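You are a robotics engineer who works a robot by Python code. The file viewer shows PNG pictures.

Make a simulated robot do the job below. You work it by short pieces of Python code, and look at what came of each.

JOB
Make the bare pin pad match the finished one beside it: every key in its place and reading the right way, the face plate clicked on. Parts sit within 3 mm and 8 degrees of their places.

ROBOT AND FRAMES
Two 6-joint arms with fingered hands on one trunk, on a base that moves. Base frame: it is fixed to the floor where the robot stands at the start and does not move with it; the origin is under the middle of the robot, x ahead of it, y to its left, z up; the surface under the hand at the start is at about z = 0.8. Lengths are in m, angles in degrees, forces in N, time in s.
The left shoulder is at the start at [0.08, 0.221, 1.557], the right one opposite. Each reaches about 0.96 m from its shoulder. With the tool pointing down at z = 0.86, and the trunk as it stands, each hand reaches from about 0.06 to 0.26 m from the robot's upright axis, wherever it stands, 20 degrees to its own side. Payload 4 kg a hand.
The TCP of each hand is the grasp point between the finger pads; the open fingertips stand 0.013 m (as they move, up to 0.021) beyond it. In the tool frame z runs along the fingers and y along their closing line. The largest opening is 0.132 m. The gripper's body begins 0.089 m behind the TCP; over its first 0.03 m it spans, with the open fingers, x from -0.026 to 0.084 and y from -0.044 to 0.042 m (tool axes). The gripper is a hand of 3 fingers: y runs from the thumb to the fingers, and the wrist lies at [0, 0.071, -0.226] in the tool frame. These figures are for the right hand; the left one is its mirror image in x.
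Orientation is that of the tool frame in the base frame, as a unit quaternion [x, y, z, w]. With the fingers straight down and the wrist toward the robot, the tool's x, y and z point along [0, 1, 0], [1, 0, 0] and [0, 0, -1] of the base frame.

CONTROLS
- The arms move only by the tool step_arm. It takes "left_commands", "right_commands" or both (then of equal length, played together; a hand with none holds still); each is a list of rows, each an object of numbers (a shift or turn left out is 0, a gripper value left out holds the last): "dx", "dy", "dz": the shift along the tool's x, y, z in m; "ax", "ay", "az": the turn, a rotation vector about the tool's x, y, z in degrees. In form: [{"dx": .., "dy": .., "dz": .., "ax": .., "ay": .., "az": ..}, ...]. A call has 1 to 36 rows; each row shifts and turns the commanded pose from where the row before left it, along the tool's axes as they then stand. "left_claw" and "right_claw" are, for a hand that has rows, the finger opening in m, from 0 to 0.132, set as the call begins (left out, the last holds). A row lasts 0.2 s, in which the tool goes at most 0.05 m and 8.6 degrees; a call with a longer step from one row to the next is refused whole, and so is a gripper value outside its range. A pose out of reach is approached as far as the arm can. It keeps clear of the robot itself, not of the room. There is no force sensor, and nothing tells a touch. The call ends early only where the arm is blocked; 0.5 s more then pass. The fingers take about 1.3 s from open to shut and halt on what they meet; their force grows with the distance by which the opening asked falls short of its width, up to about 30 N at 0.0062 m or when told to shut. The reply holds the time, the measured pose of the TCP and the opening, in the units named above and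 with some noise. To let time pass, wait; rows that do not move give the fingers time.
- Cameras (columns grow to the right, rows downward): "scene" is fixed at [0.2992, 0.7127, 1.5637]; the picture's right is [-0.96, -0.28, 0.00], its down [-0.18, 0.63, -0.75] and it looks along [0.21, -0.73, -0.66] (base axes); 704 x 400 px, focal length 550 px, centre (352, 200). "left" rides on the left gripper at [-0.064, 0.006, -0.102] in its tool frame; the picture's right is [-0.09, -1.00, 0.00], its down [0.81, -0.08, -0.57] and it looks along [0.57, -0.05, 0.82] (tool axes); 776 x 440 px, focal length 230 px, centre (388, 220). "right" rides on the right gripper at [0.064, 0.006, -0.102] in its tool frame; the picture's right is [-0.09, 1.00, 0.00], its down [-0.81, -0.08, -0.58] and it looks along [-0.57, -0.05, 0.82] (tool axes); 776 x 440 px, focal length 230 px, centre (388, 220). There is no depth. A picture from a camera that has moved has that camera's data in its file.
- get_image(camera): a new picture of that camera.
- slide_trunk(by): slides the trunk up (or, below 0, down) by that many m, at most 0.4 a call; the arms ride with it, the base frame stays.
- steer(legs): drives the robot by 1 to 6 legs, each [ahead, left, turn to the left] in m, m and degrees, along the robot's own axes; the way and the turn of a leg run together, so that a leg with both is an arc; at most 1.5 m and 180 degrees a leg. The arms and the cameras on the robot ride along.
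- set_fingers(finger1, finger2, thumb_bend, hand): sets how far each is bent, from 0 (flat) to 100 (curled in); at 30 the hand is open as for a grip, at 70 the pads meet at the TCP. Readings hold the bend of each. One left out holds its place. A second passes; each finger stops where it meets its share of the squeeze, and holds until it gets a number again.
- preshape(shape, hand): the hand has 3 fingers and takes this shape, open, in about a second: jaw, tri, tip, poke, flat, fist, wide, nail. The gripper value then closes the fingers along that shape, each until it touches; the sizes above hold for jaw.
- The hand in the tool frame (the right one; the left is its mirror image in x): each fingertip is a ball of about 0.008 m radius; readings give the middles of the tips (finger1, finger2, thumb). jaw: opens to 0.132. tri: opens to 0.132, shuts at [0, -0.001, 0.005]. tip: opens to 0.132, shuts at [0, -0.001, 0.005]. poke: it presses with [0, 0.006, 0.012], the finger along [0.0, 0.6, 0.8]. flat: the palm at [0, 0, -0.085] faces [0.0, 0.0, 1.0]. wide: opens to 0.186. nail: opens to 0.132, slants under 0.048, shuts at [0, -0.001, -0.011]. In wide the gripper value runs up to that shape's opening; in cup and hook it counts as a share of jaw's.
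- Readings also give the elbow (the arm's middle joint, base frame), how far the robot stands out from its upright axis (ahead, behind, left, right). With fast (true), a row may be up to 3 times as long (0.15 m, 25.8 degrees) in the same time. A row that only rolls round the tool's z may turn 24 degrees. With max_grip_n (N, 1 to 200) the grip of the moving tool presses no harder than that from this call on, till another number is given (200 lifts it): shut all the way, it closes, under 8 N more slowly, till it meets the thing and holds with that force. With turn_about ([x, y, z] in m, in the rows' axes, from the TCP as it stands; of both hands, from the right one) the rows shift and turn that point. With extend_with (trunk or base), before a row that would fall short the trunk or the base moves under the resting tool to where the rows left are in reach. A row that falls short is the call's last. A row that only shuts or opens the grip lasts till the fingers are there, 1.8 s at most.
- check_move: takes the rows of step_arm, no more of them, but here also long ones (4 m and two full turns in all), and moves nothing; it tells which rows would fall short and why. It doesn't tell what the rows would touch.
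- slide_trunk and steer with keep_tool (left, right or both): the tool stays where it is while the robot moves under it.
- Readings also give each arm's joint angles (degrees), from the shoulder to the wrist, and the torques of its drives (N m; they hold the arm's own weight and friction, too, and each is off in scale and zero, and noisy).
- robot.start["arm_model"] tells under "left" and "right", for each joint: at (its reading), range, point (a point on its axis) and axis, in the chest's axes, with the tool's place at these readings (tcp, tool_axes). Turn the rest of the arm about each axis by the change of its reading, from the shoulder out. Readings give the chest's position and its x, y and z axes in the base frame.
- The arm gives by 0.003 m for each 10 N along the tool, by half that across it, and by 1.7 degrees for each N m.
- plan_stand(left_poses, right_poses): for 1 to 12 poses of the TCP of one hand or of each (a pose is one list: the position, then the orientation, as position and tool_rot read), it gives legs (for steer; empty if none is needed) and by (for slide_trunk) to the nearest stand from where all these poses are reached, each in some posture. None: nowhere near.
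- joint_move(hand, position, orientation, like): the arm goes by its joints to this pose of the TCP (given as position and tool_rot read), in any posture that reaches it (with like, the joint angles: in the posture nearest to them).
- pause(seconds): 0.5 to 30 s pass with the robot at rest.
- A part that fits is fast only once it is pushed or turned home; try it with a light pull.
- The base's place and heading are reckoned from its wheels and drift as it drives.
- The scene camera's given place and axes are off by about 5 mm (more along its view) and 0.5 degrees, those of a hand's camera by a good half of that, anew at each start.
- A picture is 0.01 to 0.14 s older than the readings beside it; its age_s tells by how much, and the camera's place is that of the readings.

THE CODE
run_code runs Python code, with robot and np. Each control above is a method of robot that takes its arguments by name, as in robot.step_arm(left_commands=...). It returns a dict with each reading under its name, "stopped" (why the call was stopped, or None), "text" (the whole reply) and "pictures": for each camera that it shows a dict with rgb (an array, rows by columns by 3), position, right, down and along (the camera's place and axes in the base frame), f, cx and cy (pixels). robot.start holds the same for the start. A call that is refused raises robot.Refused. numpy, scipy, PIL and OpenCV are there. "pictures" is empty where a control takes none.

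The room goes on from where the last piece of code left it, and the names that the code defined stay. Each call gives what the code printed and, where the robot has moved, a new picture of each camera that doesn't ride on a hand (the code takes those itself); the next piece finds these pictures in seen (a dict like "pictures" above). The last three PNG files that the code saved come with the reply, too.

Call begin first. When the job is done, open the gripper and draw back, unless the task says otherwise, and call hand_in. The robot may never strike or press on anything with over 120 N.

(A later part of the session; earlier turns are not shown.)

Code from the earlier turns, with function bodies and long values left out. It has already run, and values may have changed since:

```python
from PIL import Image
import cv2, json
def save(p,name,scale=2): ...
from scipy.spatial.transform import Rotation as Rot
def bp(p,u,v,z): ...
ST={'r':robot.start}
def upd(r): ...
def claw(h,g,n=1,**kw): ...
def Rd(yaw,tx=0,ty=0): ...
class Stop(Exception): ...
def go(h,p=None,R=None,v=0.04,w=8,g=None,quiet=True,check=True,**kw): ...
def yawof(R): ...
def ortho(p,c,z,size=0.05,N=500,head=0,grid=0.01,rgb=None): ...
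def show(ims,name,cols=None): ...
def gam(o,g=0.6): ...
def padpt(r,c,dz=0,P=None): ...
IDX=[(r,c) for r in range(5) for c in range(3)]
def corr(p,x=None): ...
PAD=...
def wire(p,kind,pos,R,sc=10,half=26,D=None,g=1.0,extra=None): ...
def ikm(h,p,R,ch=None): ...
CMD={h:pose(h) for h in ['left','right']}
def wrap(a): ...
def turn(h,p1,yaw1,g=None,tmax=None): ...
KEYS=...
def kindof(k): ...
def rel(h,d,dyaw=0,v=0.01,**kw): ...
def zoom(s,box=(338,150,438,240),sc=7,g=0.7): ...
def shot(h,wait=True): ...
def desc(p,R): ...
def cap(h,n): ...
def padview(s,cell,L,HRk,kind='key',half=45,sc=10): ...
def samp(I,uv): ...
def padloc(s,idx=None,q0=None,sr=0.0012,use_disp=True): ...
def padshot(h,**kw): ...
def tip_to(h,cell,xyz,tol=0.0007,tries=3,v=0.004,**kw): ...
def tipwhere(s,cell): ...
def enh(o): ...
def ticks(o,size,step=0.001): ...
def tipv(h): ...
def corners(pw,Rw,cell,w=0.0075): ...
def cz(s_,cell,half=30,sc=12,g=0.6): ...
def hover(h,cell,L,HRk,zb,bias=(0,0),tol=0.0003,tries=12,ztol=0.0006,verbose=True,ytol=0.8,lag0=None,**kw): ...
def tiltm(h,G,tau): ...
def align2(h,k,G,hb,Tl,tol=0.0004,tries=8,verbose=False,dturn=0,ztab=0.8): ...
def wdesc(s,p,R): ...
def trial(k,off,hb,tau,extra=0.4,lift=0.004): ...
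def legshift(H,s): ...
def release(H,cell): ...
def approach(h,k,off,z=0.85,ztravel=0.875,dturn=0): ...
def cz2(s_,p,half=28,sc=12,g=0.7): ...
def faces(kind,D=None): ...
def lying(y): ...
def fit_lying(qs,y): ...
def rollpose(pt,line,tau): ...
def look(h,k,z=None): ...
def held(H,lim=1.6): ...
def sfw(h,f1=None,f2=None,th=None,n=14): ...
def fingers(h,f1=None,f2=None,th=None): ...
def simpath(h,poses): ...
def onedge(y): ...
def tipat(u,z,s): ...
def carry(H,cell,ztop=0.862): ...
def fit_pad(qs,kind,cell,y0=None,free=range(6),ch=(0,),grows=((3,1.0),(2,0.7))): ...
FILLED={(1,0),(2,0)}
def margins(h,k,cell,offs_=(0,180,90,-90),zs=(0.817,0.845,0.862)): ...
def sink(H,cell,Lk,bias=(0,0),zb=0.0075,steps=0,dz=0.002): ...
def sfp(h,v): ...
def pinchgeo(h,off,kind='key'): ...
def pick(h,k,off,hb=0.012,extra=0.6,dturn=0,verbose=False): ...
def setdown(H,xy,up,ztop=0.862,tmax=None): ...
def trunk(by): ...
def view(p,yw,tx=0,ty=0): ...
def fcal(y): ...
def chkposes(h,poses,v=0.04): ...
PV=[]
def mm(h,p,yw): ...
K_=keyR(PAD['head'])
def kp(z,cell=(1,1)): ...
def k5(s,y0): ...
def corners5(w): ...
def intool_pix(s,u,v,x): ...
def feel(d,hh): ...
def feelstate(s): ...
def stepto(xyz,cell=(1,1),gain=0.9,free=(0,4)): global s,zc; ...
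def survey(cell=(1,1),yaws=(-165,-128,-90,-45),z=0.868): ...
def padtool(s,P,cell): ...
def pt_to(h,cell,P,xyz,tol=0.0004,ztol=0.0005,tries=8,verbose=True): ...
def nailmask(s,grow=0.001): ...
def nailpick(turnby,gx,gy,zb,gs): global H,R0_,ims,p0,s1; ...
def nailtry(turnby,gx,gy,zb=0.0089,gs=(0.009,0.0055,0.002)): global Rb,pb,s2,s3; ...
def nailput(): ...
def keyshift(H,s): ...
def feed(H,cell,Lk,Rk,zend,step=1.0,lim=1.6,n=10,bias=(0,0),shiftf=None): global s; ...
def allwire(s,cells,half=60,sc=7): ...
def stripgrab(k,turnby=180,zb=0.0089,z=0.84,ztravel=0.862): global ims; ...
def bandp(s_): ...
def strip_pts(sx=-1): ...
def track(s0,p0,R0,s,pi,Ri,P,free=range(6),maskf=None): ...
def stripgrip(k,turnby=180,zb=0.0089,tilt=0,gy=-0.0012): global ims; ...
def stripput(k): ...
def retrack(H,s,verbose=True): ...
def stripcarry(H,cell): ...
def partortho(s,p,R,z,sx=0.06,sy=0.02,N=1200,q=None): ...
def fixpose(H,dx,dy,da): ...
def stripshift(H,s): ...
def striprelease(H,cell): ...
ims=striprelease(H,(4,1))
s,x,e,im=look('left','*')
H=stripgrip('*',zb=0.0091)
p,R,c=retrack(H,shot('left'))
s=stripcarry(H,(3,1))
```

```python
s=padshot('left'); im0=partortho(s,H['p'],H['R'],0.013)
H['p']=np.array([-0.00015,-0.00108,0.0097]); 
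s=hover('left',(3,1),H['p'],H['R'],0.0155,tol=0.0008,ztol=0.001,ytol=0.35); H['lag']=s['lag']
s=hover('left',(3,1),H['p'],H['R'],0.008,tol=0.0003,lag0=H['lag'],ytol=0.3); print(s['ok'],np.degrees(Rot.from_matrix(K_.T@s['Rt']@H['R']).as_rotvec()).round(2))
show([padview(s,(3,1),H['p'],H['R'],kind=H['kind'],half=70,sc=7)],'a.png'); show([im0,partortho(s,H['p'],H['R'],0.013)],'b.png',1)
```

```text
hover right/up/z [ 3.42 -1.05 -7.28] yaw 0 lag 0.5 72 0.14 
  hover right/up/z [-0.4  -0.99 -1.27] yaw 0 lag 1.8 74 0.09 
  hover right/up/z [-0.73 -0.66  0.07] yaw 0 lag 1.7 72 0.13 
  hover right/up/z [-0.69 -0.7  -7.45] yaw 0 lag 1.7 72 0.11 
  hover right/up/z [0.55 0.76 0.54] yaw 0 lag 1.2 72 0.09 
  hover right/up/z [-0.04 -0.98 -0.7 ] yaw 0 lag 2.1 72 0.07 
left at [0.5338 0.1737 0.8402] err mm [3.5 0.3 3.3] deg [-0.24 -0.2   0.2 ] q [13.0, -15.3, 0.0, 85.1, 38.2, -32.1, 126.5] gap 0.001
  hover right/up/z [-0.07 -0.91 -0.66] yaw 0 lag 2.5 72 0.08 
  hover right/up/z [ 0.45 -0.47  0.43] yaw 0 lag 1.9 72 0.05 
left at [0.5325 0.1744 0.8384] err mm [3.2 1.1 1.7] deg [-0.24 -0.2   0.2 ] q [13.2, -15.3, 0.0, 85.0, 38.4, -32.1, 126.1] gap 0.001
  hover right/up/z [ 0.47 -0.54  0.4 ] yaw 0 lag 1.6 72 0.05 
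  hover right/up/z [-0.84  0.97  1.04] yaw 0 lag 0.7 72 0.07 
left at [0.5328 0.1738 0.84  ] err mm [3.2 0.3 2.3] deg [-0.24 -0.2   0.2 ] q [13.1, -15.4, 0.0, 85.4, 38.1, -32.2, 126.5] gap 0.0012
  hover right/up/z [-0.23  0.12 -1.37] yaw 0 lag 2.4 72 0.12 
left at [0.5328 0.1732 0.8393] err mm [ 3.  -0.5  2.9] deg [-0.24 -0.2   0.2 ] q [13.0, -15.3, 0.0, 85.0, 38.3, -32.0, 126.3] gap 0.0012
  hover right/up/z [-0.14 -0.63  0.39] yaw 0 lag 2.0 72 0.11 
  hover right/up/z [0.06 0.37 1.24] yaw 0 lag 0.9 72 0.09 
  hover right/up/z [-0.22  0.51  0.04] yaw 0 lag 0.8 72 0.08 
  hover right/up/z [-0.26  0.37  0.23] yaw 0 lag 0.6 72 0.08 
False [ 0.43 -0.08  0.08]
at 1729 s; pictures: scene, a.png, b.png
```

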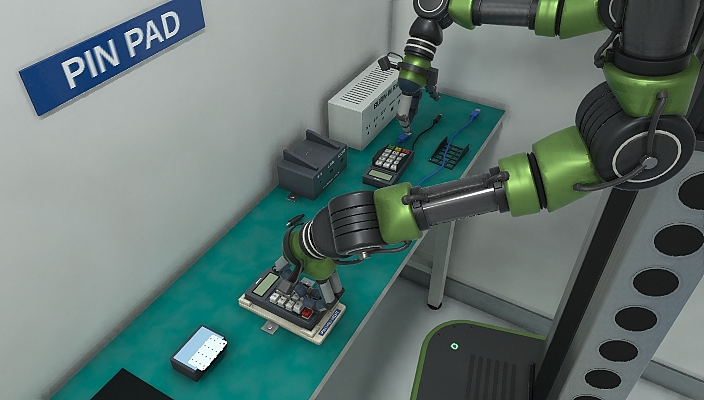

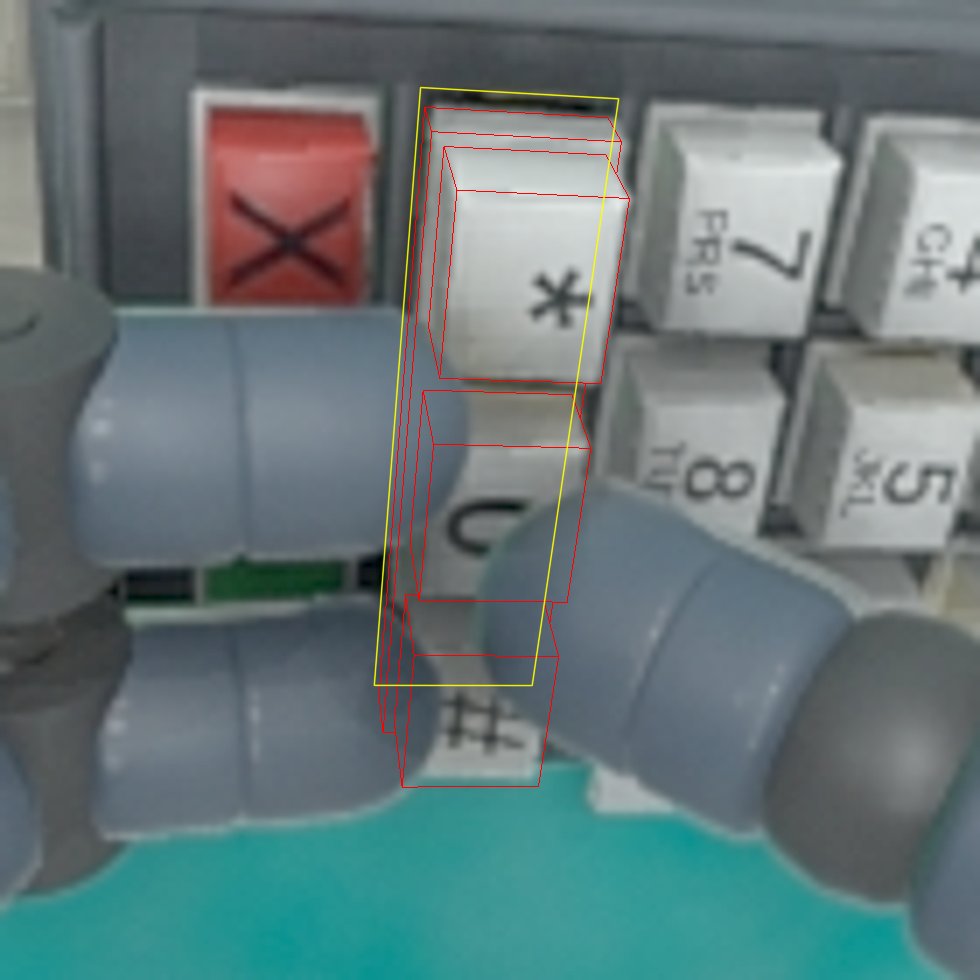

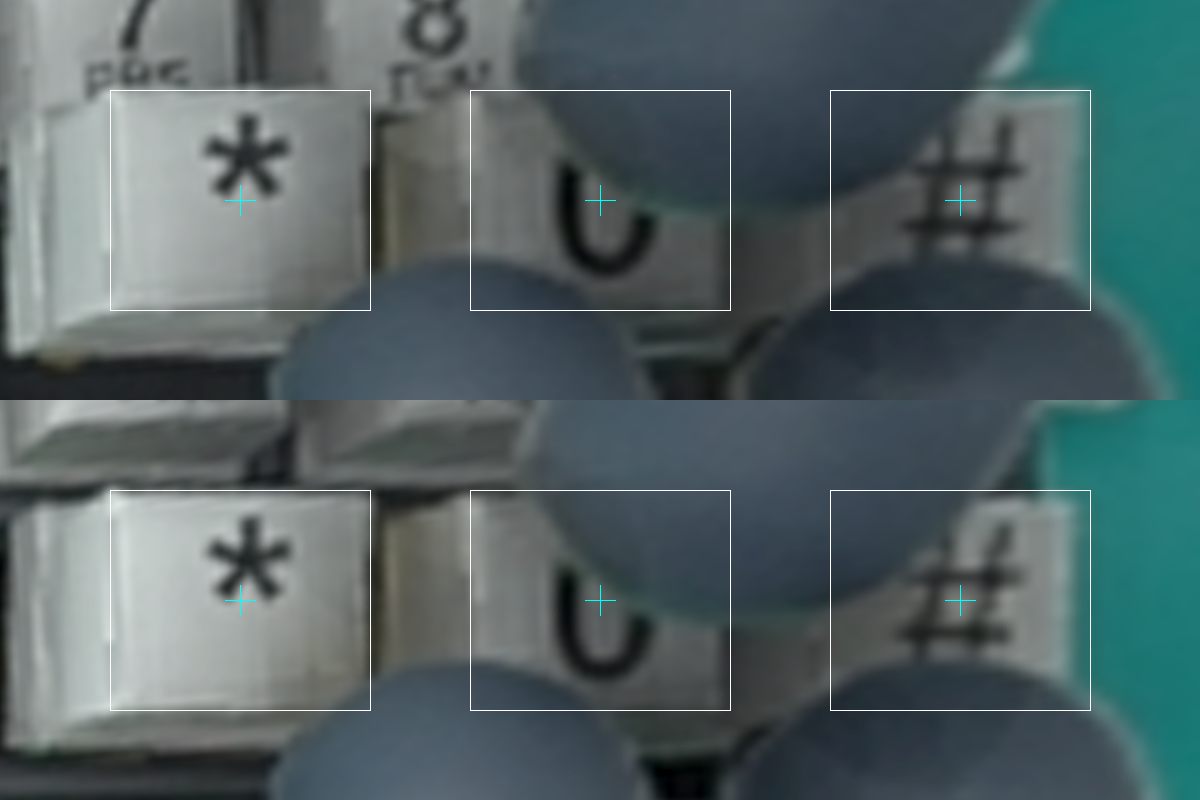

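```python
PL=np.array([[x0+a,b_,0.013] for x0 in (-0.018,0,0.018) for a in np.arange(-0.0045,0.00451,0.0003) for b_ in np.arange(-0.0046,0.00461,0.0003)]+[[-0.02545,b_,c_] for b_ in np.arange(-0.0070,0.00701,0.0004) for c_ in np.arange(-0.0006,0.0051,0.0004)])
H['P']=PL
for fr in [(0,1,2,4,5),range(6)]:
    p,R,c=track(H['s0'],H['p0'],H['R0'],s,H['p'],H['R'],PL,free=fr); print(desc(p,R),round(c,2),padtool(s,p,(3,1)).round(2),np.degrees(Rot.from_matrix(K_.T@s['Rt']@R).as_rotvec()).round(2))
show([padview(s,(3,1),p,R,kind=H['kind'],half=70,sc=7)],'a.png'); show([partortho(s,p,R,0.013)],'b.png',1); print(s['tips'])
```

```text
pos [-0.09 -1.05 10.62] up 179.7 lean x 0.7 y -6.4 0.83 [ 0.31 -0.29  6.86] [ 0.42  1.38 -0.16]
pos [-0.08 -1.57 10.67] up 179.8 lean x 0.7 y -4.1 0.84 [0.32 0.23 6.87] [ 2.75  1.34 -0.05]
[[-0.0119  0.0087 -0.0102]
 [ 0.0115  0.0084 -0.0102]
 [ 0.0001 -0.0099 -0.0133]]
at 1729 s; pictures: a.png, b.png
```

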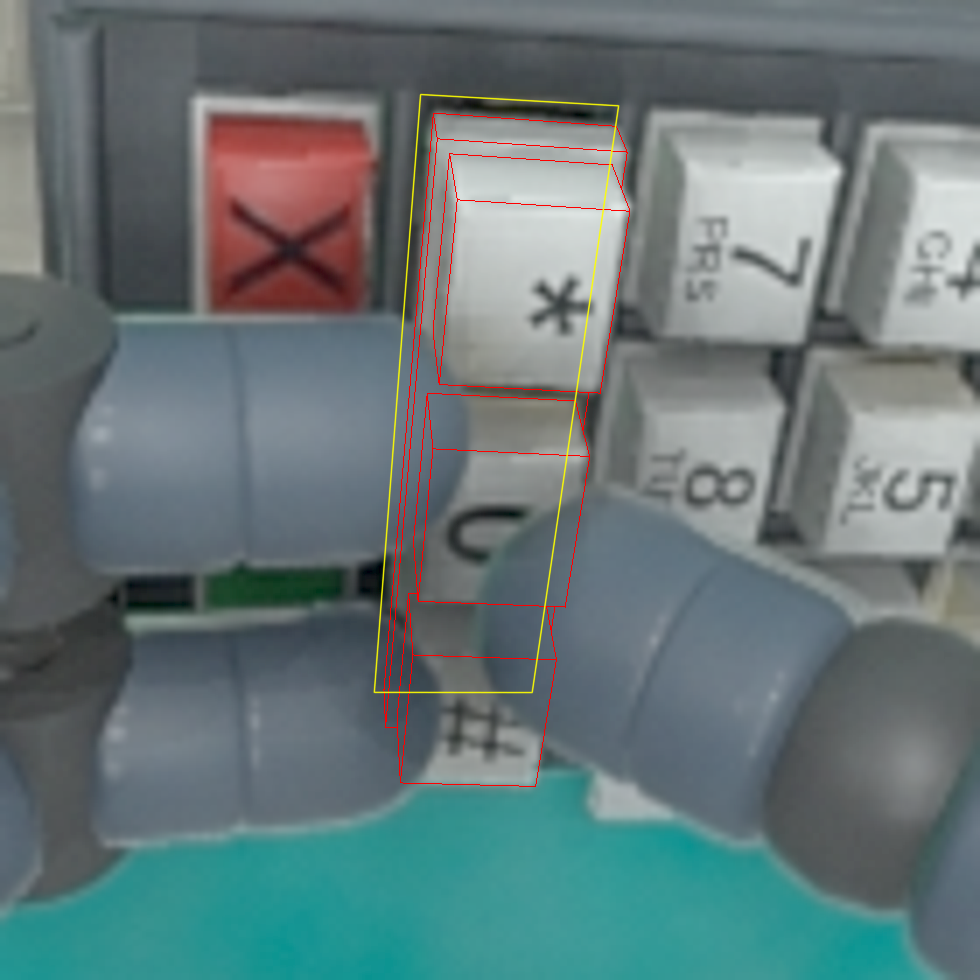

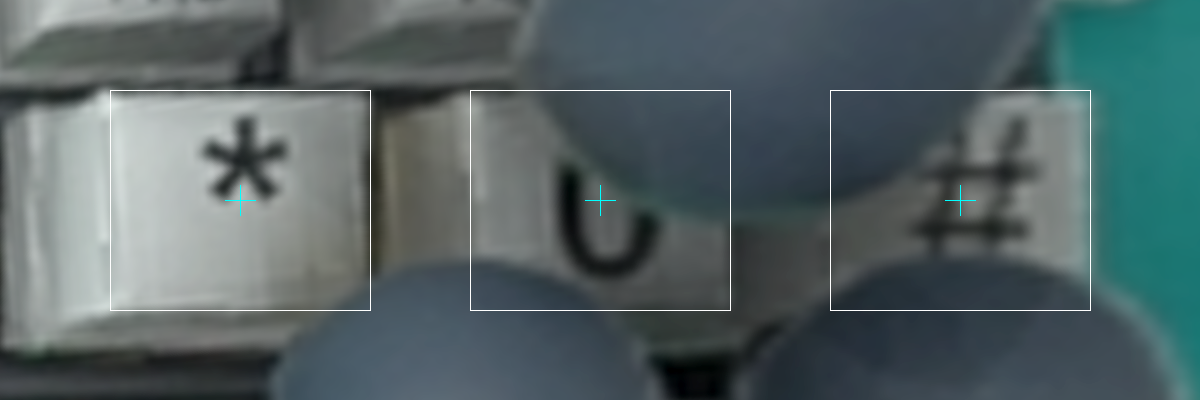

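```python
H['p'],H['R']=p+[0,0.00025,0],R; H['s']=s
ok=feed(H,(3,1),H['p'],H['R'],2.3,shiftf=stripshift,lim=1.3,n=7); print(ok)
show([padview(s,(3,1),H['p'],H['R'],kind=H['kind'],half=70,sc=7)],'a.png')
```

```text
left at [0.5337 0.1723 0.8372] err mm [ 3.5 -1.7  0.3] deg [-0.24 -0.2   0.2 ] q [13.1, -15.2, 0.0, 84.7, 38.6, -31.8, 125.9] gap 0.0
[-0.11  0.38  5.84] shift [-0.33  1.05 -0.13 -0.35] 0.5 lag 0.6 72
False
at 1730 s; pictures: scene, a.png
```

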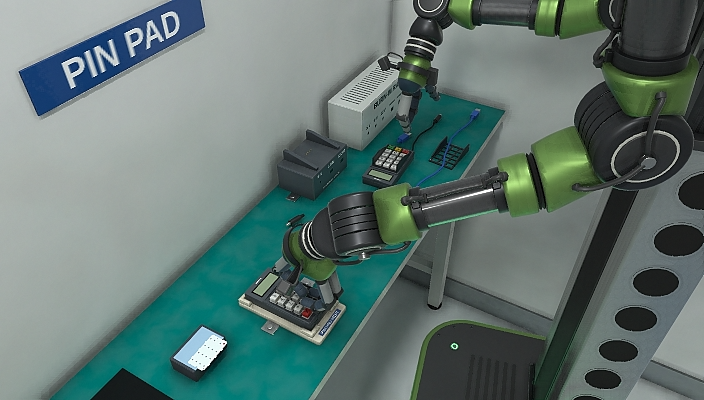

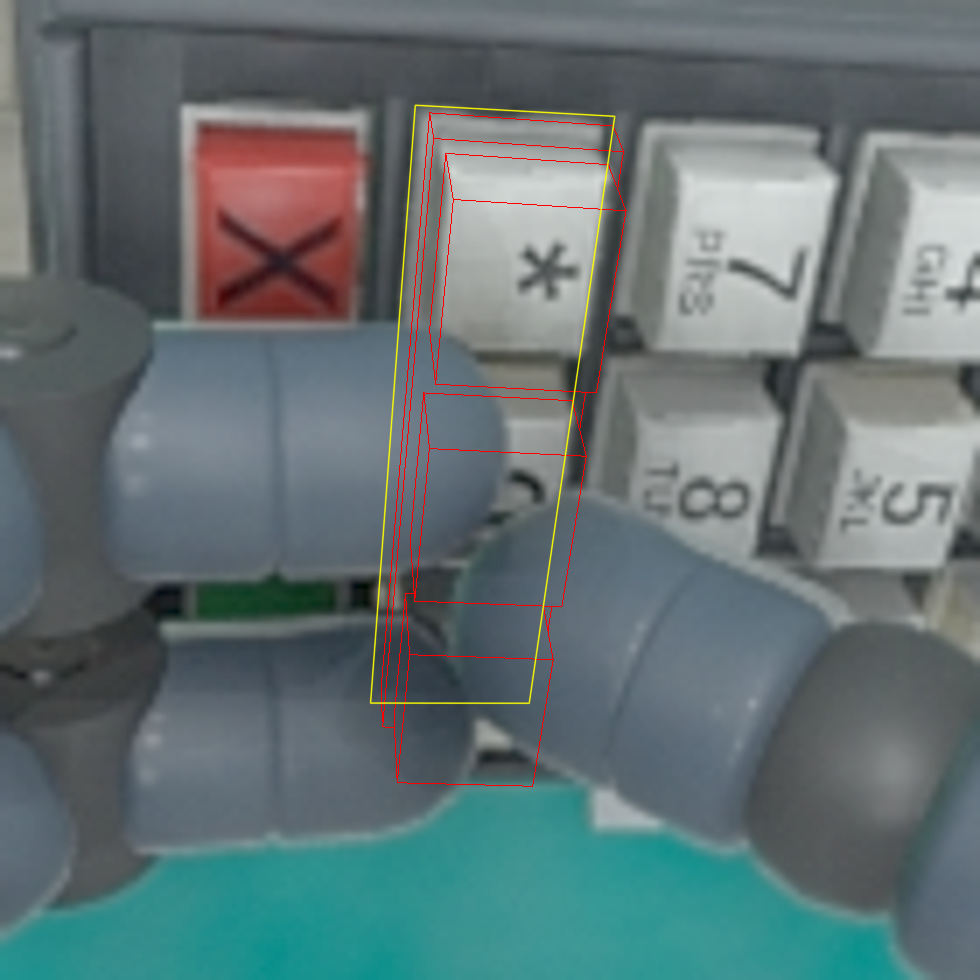

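```python
for c in range(3): FILLED.add((3,c))
rel('left',[0,0,0.03],v=0.008); cap('left',200); claw('left',0.04,4)
V=[]
for yw in (165,120,76):
    xh=Rd(yw)[:,0]; pc=padpt(2,1)+xh*0.035; turn('left',[pc[0],pc[1],0.862],yw); V.append(padshot('left'))
z,e,w=fit_pad([s_['o'] for s_ in V],kindof('*'),(3,1),free=(0,1,2,3,4,5)); print((z[:3]*1000).round(2),z[3:].round(1),round(e,1))
def padtop(s,z=0.013,N=560,cells=IDX):
    o=ortho(s['o'],padpt(2,1),PAD['c'][2]+z,size=(0.08,0.105),N=N,head=PAD['head'],grid=0); res=0.08/N
    for r_,c_ in cells:
        cx,cy=N/2+(c_-1)*0.018/res,o.shape[0]/2+(r_-2)*0.016/res; cv2.rectangle(o,(int(cx-0.0065/res),int(cy-0.0055/res)),(int(cx+0.0065/res),int(cy+0.0055/res)),(255,0,255),1)
    return o
show([padtop(s_) for s_ in V],'a.png')
```

```text
[-0.41  0.03  2.76] [ 4.5  0.6 -0.4] 13.7
at 1740 s; pictures: scene, a.png
```

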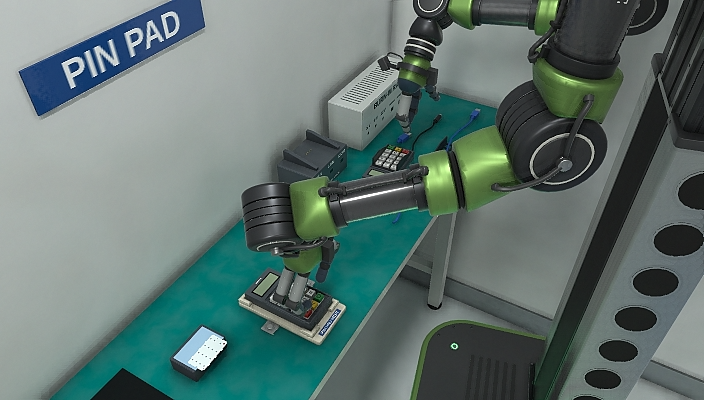

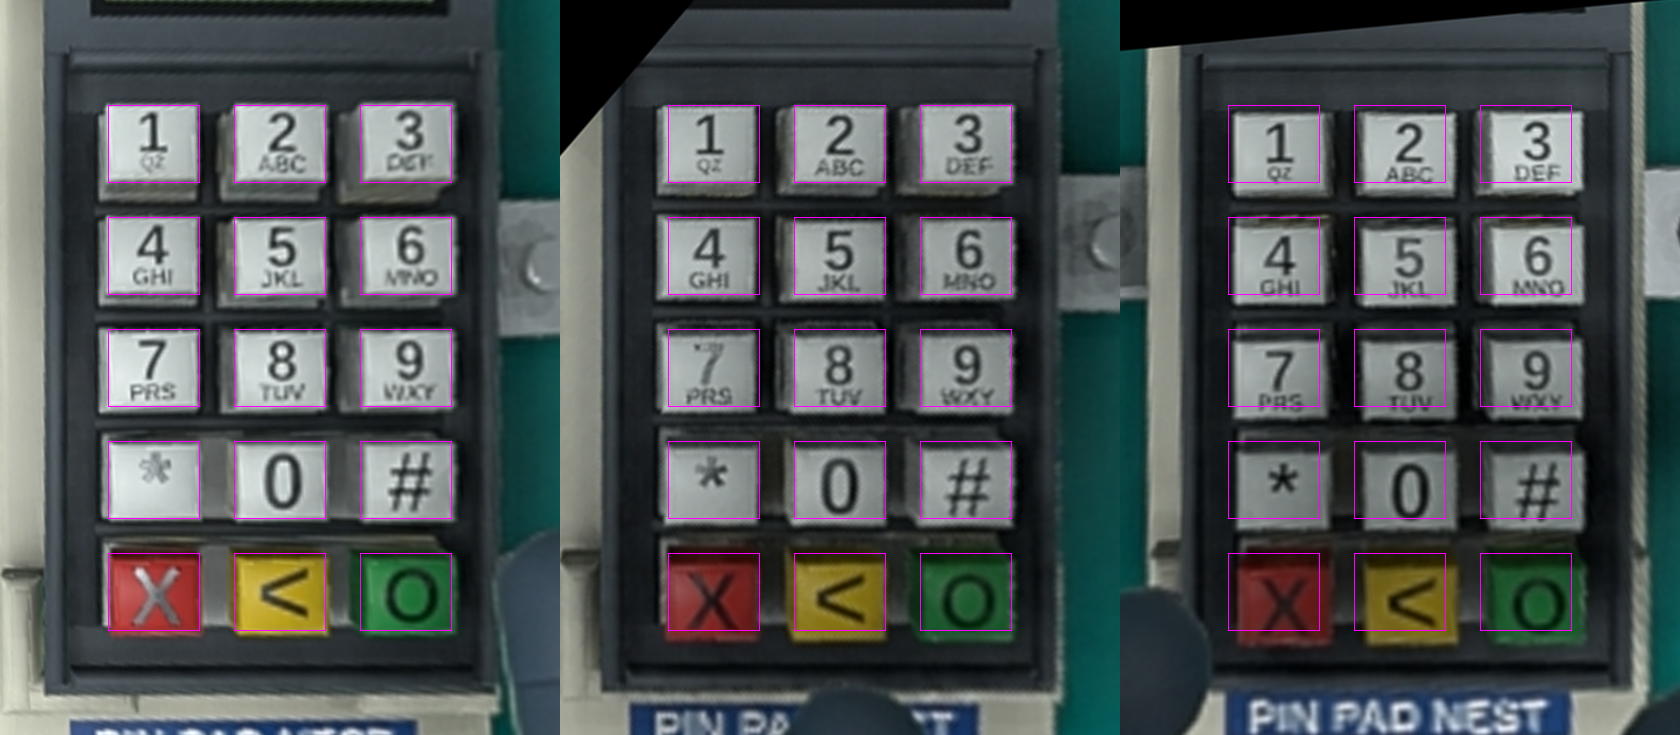

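```python
turn('left',[0.56,0.22,0.88],120)
cap('right',200); r=upd(robot.preshape(shape='jaw',hand='right')); claw('right',0.09,5)
print(CMD['right'][0],yawof(CMD['right'][1]))
PW=[]
def rview(p,yw,tx=0,ty=0):
    if abs(wrap(yawof(CMD['right'][1])-yw))>40: turn('right',p,yw)
    go('right',p,Rd(yw,tx,ty),v=0.03); s=shot('right'); PW.append(s); return s
for p,yw in [([0.40,-0.29,0.87],-105),([0.385,-0.35,0.85],-109),([0.39,-0.36,0.85],-150)]:
    try: rview(p,yw)
    except Stop as e: print(p,yw,str(e)[:200])
for i,n_ in enumerate('abc'[:len(PW)]): save(PW[i],n_+'.png')
```

```text
[ 0.45 -0.27  0.92] -105.00000000000001
right at [ 0.3972 -0.2906  0.8733] err mm [-2.8 -0.6  3.3] deg [-0.01 -0.11  0.18] q [17.4, -26.2, 0.0, 100.4, 40.9, -79.4, 77.8] gap 0.0922
[0.385, -0.35, 0.85] -109 CHECK right hand would fall short: row 1, 2, 3 (row 1: the arm would meet the robot's body; short by 0.011 m and 1.0 degrees; another posture of the arm reaches the last pose; with extend_with the rob
[0.39, -0.36, 0.85] -150 CHECK right hand would fall short: row 2, 3, 4, 5, 6, 7, 8 (row 2: the arm would meet the robot's body; short by 0.009 m and 6.0 degrees; no clear posture reaches the last pose from here; it does with
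at 1747 s; pictures: scene, a.png
```

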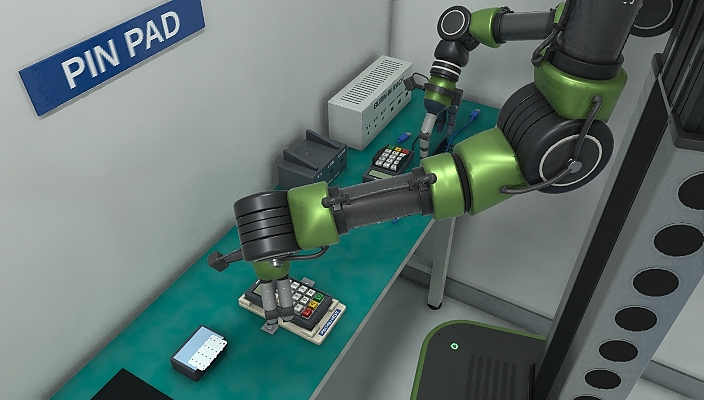

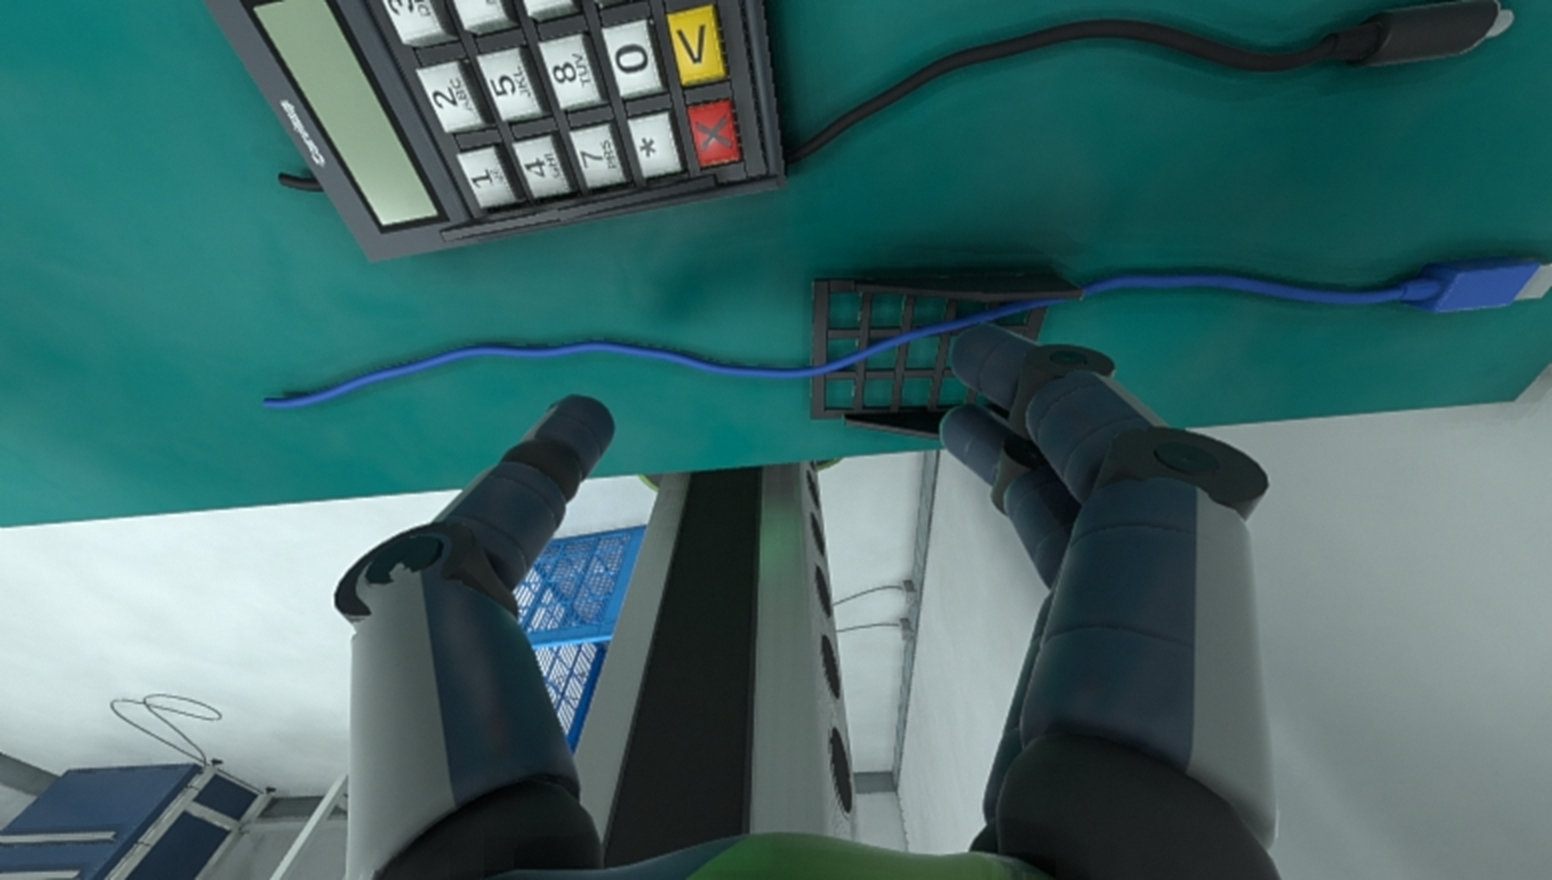

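```python
import inspect
sc=robot.get_image(camera='scene')['pictures']['scene']
Image.fromarray(sc['rgb']).resize((1408,800),Image.BICUBIC).save('a.png')
show([gam(q['rgb'],0.8) for q in PV[:3]+PW[:1]],'b.png',2)
print([ (q['tcp'].round(3),round(yawof(q['R']))) for q in PV+PW])
```

```text
[(array([ 0.43 , -0.332,  0.874]), 85), (array([ 0.409, -0.363,  0.863]), 70), (array([ 0.421, -0.423,  0.86 ]), 75), (array([ 0.398, -0.29 ,  0.872]), -105)]
at 1747 s; pictures: a.png, b.png
```

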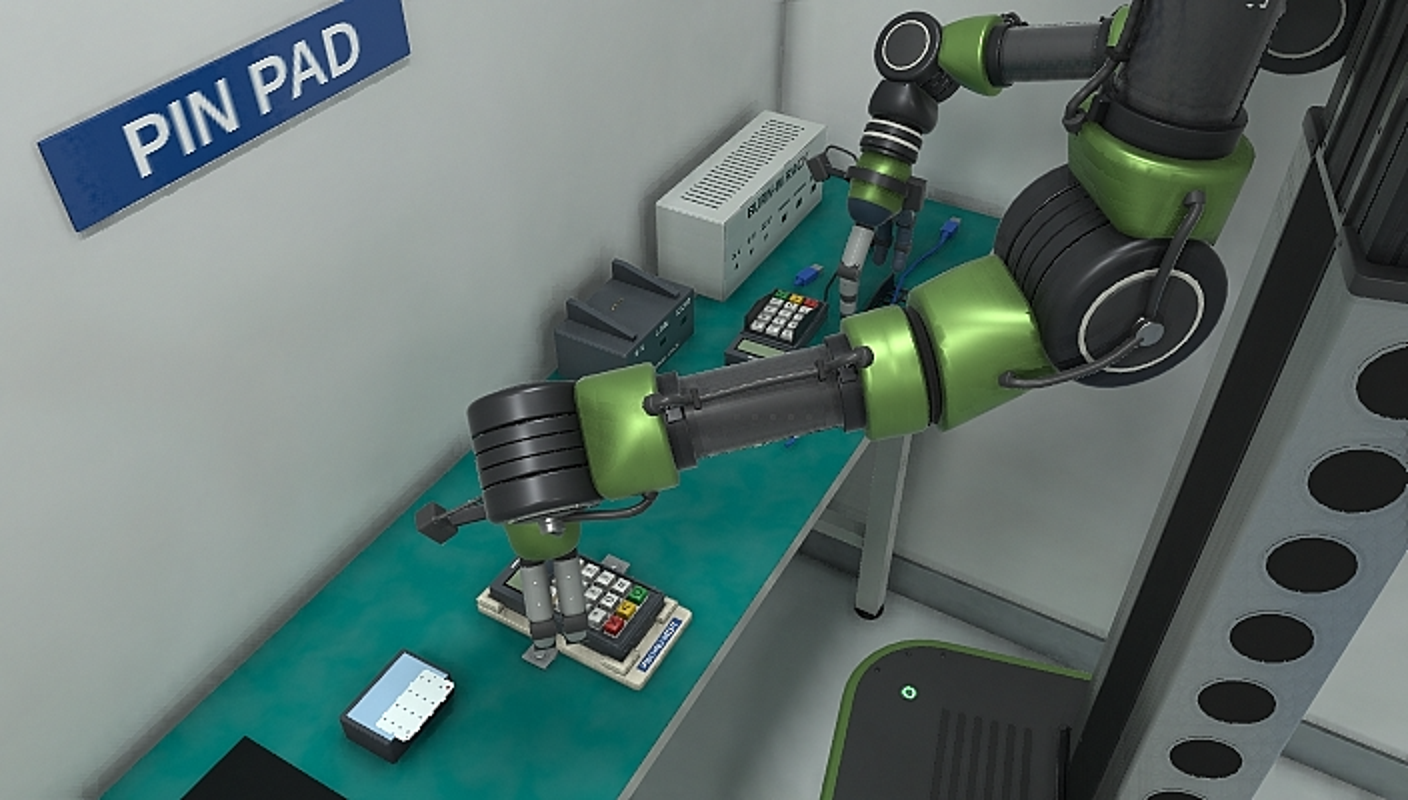

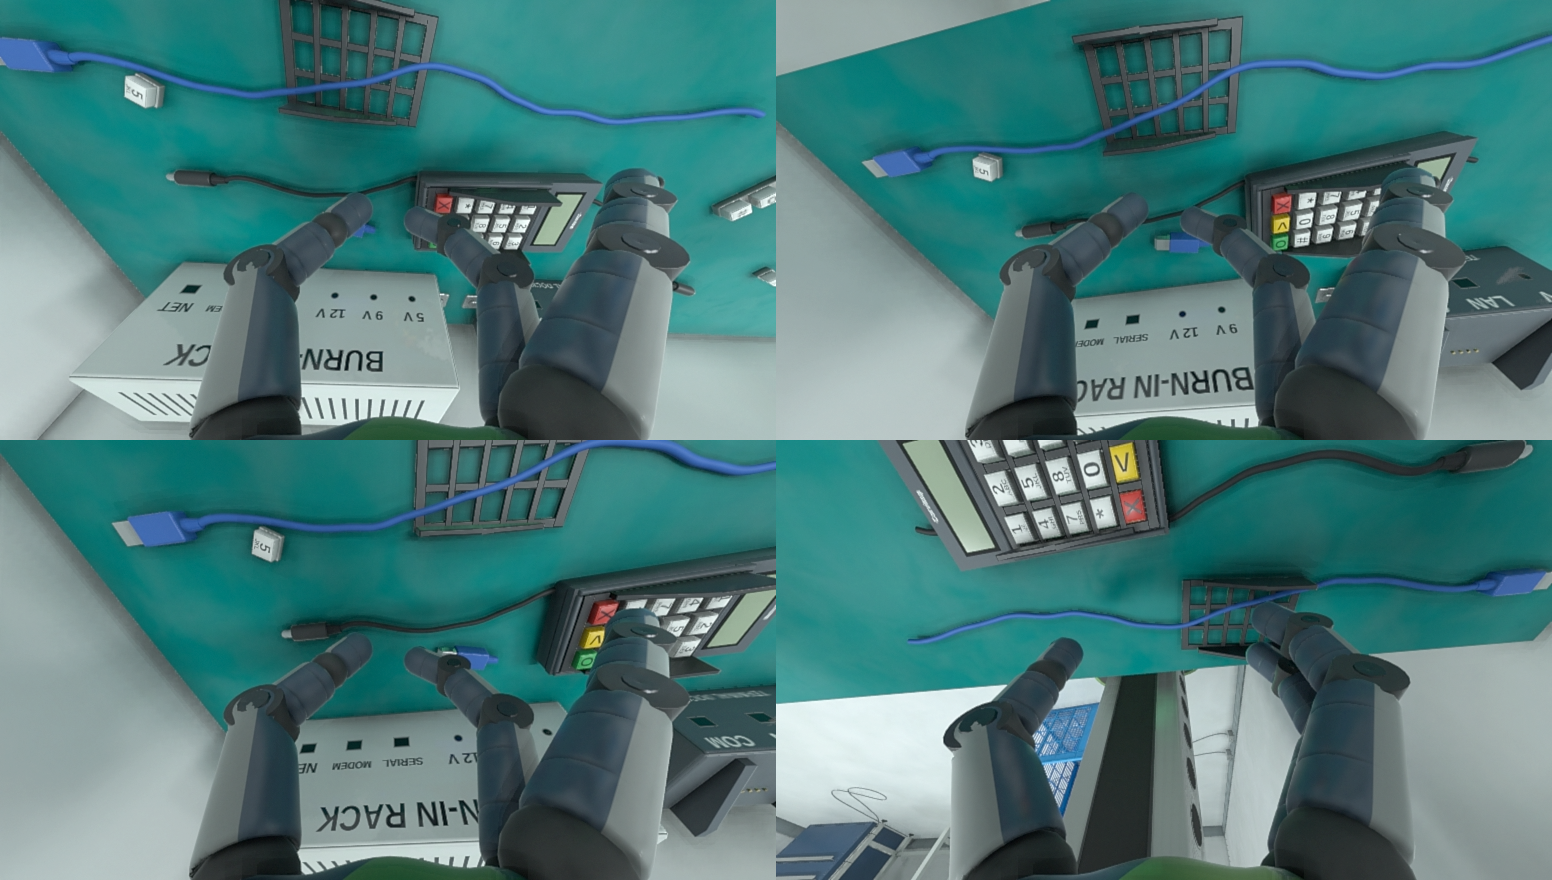

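```python
def bluemask(q):
    im=q['rgb'].astype(float); return (im[...,2]>im[...,1]+25)&(im[...,2]>im[...,0]+45)&(im[...,2]>80)
def centerline(q,u0,u1,v0,v1):
    im=q['rgb'].astype(float); w=np.clip(im[...,2]-im[...,1]-8,0,40); w[~cv2.dilate(bluemask(q).astype(np.uint8),np.ones((3,3))).astype(bool)]=0
    out=[]
    for u in range(u0,u1):
        c=w[v0:v1,u]
        if c.sum()>40: out.append((u+0.5,v0+0.5+(c*np.arange(len(c))).sum()/c.sum()))
    return np.array(out)
qa=corr(PV[1]); qb=corr(PW[0]); qc=corr(PV[0])
La=centerline(qa,170,770,20,160); Lb=centerline(qb,135,690,125,210); Lc=centerline(qc,80,760,40,135)
def curve(q,L,z): return np.array([bp(q,u,v,z) for u,v in L])
zs=np.arange(0.797,0.815,0.0005)
Ca=[curve(qa,La,z) for z in zs];Cb=[curve(qb,Lb,z) for z in zs];Cc=[curve(qc,Lc,z) for z in zs]
def xat(C,y): o=np.argsort(C[:,1]); return np.interp(y,C[o,1],C[o,0])
for y in np.arange(-0.46,-0.14,0.015):
    da=np.array([xat(a,y)-xat(b,y) for a,b in zip(Ca,Cb)]); dc=np.array([xat(a,y)-xat(b,y) for a,b in zip(Cc,Cb)])
    print('%.3f'%y,'z %.4f %.4f'%(np.interp(0,da if da[-1]>da[0] else -da,zs),np.interp(0,dc if dc[-1]>dc[0] else -dc,zs)),'x %.4f'%xat(Ca[8],y))
show([gam(ortho(q,(0.367,-0.34),0.8013,(0.13,0.13),650,-109),0.7) for q in (qc,qa,corr(PV[2]),qb)],'a.png',2)
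```

```text
-0.460 z 0.8013 0.8030 x 0.3507
-0.445 z 0.8012 0.8027 x 0.3582
-0.430 z 0.8009 0.8024 x 0.3633
-0.415 z 0.8008 0.8022 x 0.3687
-0.400 z 0.8008 0.8021 x 0.3703
-0.385 z 0.8022 0.8037 x 0.3718
-0.370 z 0.8018 0.8035 x 0.3728
-0.355 z 0.8018 0.8033 x 0.3738
-0.340 z 0.8012 0.8027 x 0.3750
-0.325 z 0.8009 0.8023 x 0.3745
-0.310 z 0.8011 0.8024 x 0.3731
-0.295 z 0.8009 0.8021 x 0.3740
-0.280 z 0.8008 0.8018 x 0.3790
-0.265 z 0.8007 0.8015 x 0.3858
-0.250 z 0.8007 0.8012 x 0.3965
-0.235 z 0.8006 0.8013 x 0.4057
-0.220 z 0.8007 0.8014 x 0.4135
-0.205 z 0.8008 0.8016 x 0.4168
-0.190 z 0.8008 0.8014 x 0.4220
-0.175 z 0.8009 0.8015 x 0.4281
-0.160 z 0.8013 0.8021 x 0.4304
-0.145 z 0.8015 0.8022 x 0.4317
at 1747 s; pictures: a.png
```

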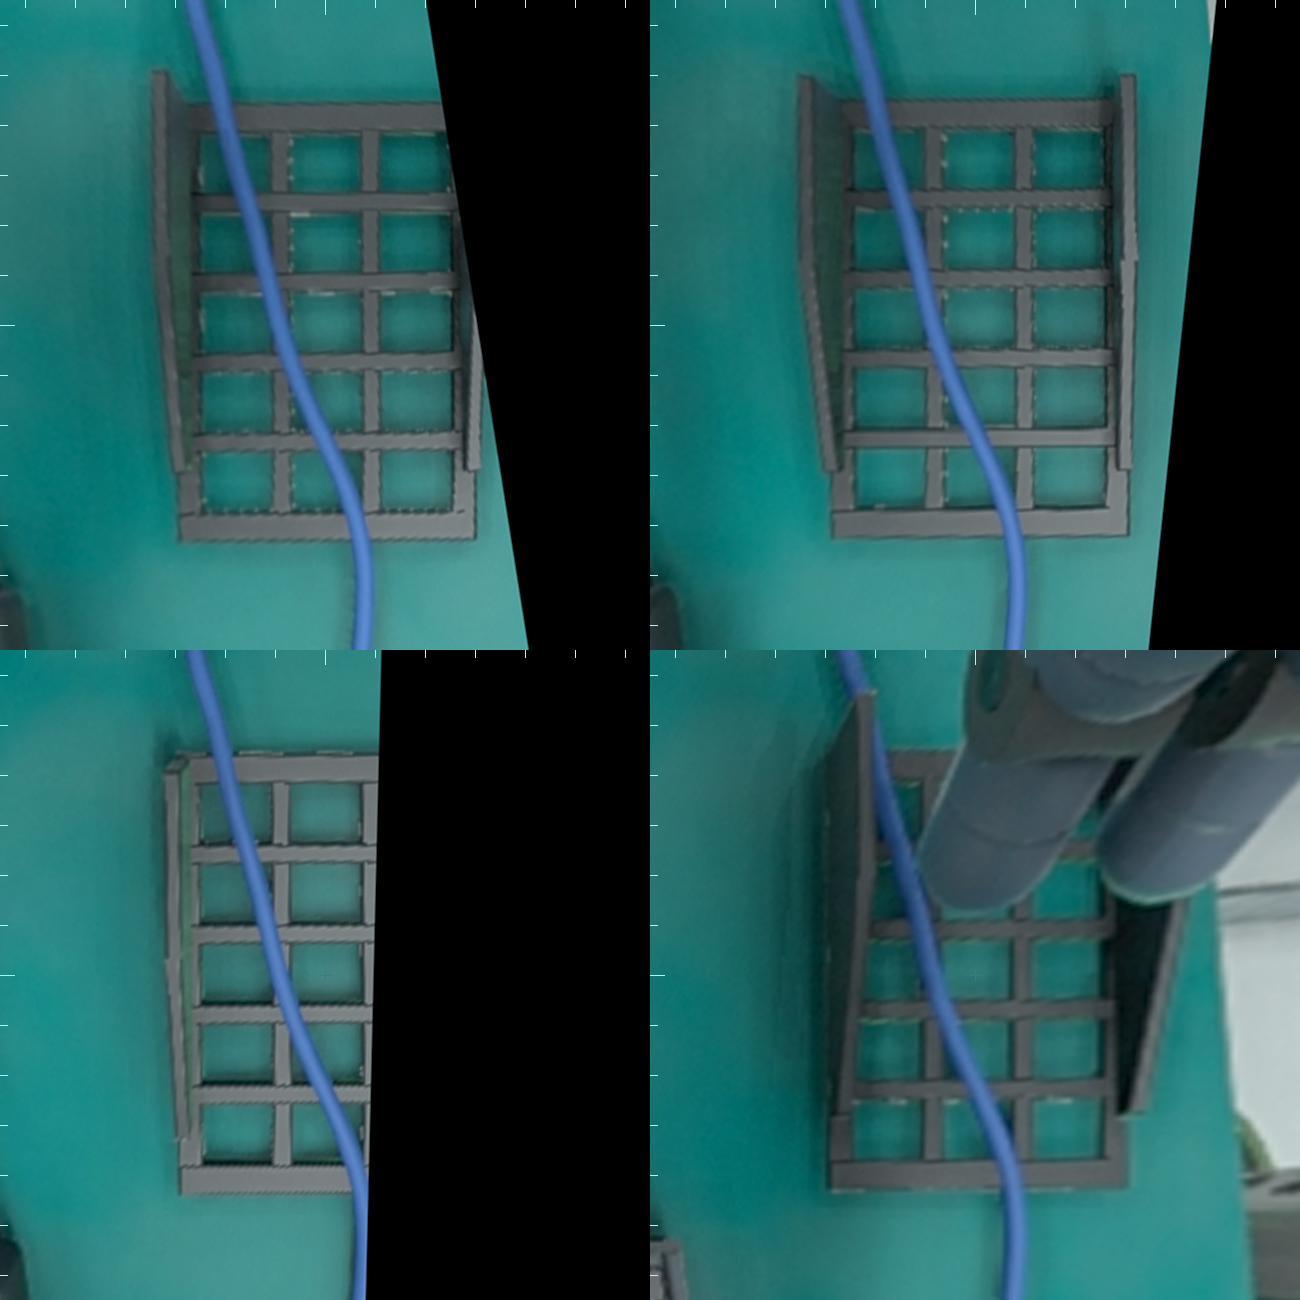

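```python
r=ST['r']; print(r['text'])
def P7(p,R): return list(map(float,p))+list(map(float,Rot.from_matrix(R).as_quat()))
pg=np.array([0.358,-0.366,0.82])
print(robot.plan_stand(left_poses=[P7(pg,Rd(-19)),P7(pg+[0,0,0.06],Rd(-19))])['text'])
print(robot.plan_stand(left_poses=[P7(pg,Rd(-19)),P7(pg+[0,0,0.06],Rd(-19)),P7([0.577,0.164,0.845],Rd(75.7)),P7([0.577,0.164,0.89],Rd(75.7))])['text'])
for dz in (0,0.05,0.1,0.15,0.2):
    print(dz,ikm('left',pg+[0,0,dz],Rd(-19)))
```

```text
clock: 1746.8
left_position: [0.5622, 0.2218, 0.8814]
left_tool_rot: [-0.257, 0.966, -0.003, 0.004]
left_finger_gap: 0.0397
left_shape: nail
left_bend: [62.0, 62.0, 48.0]
left_fingertips: [[-0.0126, 0.0276, -0.0114], [0.0116, 0.0279, -0.0107], [-0.0001, -0.0289, -0.0122]]
left_joint angles: [23.8, -1.9, 0.0, 81.8, 41.0, -78.2, 87.7]
left_joint torques: [0.81, 9.4, 0.59, 6.93, 0.51, 0.31, -0.3]
left_elbow: [0.2206, 0.1506, 1.2051]
right_position: [0.397, -0.2909, 0.8733]
right_tool_rot: [0.992, -0.129, 0.001, 0.0]
right_finger_gap: 0.0922
right_shape: jaw
right_bend: [43.0, 43.0, 42.0]
right_fingertips: [[0.012, 0.053, 0.0051], [-0.0121, 0.0535, 0.0068], [-0.0009, -0.0539, 0.0061]]
right_joint angles: [17.4, -26.2, 0.0, 100.5, 40.8, -79.4, 77.9]
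right_joint torques: [-0.38, 0.25, -0.87, 5.48, 0.28, -0.24, -0.05]
right_elbow: [0.0762, -0.266, 1.2264]
trunk travel left (down, up): [-0.833, 0.007]
robot x, y, heading: [0.1182, -0.0844, -0.0]
stands out: [0.521, 0.29, 0.432, 0.343]
chest position: [0.1205, -0.0811, 1.5811]
chest axes: [[1.0, 0.002, -0.0009], [-0.002, 1.0, -0.0003], [0.0009, 0.0003, 1.0]]
legs: [[0.075, -0.075, 0.0], [0.0, 0.0, -30.0]]
by: -0.1
legs: None
by: None
0 (array([-67.801 ,  38.356 ,   0.    ,  12.1025,  30.0689, -65.9516,  31.9722]), np.float64(0.3183930757186298), np.float64(10.10248455961482))
0.05 (array([-67.0925,  42.8325,   0.    ,  12.1026,  28.8328, -77.8202,  35.7368]), np.float64(0.14692218473059707), np.float64(10.10261269708814))
0.1 (array([-66.6765,  47.0244,   0.    ,  12.1023,  28.4456, -88.5258,  39.1758]), np.float64(0.0074247073606590564), np.float64(10.102312537024906))
0.15 (array([ -66.6478,   35.2913,    0.    ,   43.7384,   29.75  , -106.344 ,   48.9785]), np.float64(2.298833785170412e-15), np.float64(8.656008431067633))
0.2 (array([ -66.6348,   32.7197,    0.    ,   56.682 ,   31.7668, -115.2708,   54.6369]), np.float64(5.103737124275095e-15), np.float64(-0.27082220339190144))
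at 1747 s; pictures: scene
```

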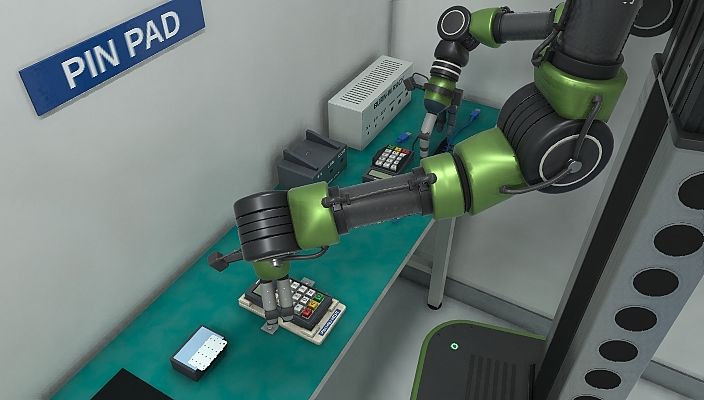

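```python
for p,yw in [((0.40,-0.33,0.86),-19),((0.375,-0.34,0.85),-19),((0.358,-0.366,0.85),-19),((0.358,-0.366,0.82),-19),((0.358,-0.366,0.86),-19),((0.358,-0.366,0.85),161),((0.358,-0.366,0.82),161)]:
    print(p,yw,ikm('right',np.array(p),Rd(yw)))
    print('   ',chkposes('right',[((0.42,-0.31,0.86),Rd(-70)),((0.42,-0.33,0.85),Rd(-19)),(p,Rd(yw))]))
show([zoom(PV[1],(280,0,480,170),5,0.6),zoom(PW[0],(390,120,560,230),6,0.6)],'a.png',1)
```

```text
(0.4, -0.33, 0.86) -19 (array([  10.7476,  -12.8753,    0.    ,   88.3428,    5.9023, -115.2064,    8.9769]), np.float64(1.6656361392492755e-15), np.float64(-0.20639468435220465))
    every row is in reach
(0.375, -0.34, 0.85) -19 (array([  14.026 ,  -15.5351,    0.    ,   88.7598,    3.5185, -113.2306,    5.325 ]), np.float64(3.862086688218144e-15), np.float64(1.7693519904385795))
    every row is in reach
(0.358, -0.366, 0.85) -19 (array([  20.9255,  -16.7555,    0.    ,   89.7278,   -1.3195, -113.1058,   -1.86  ]), np.float64(1.6326421610130373e-15), np.float64(1.8942343211381854))
    every row is in reach
(0.358, -0.366, 0.82) -19 (array([  20.9331,  -14.6932,    0.    ,   82.5432,   -1.2813, -107.9846,   -1.7439]), np.float64(2.014806078403331e-15), np.float64(7.015396926823357))
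    every row is in reach
(0.358, -0.366, 0.86) -19 (array([  20.923 ,  -17.3455,    0.    ,   91.9839,   -1.3348, -114.7714,   -1.8994]), np.float64(1.2563290765977794e-15), np.float64(0.22857115064996947))
    every row is in reach
(0.358, -0.366, 0.85) 161 (array([ 23.4615, -36.057 ,   0.    , 100.7441,   6.4768, -25.0661, 170.7514]), np.float64(1.6958792909447824e-15), np.float64(1.2485517433828761))
    right hand would fall short: row 4, 5 (row 4: the arm would meet the robot's body; short by 0.006 m and 15.0 degrees; no clear posture reaches the last pose from here; it does with the base 0.1 m ahead and 0.0 to the left; it does
(0.358, -0.366, 0.82) 161 (array([ 23.4809, -33.518 ,   0.    ,  93.8129,   7.8028, -20.7099, 169.3034]), np.float64(3.0292021254893064e-15), np.float64(2.696622192686533))
    right hand would fall short: row 4, 5 (row 4: the arm would meet the robot's body; short by 0.002 m and 7.0 degrees; no clear posture reaches the last pose from here; it does with the base 0.1 m ahead and 0.0 to the left; it does
at 1747 s; pictures: scene, a.png
```

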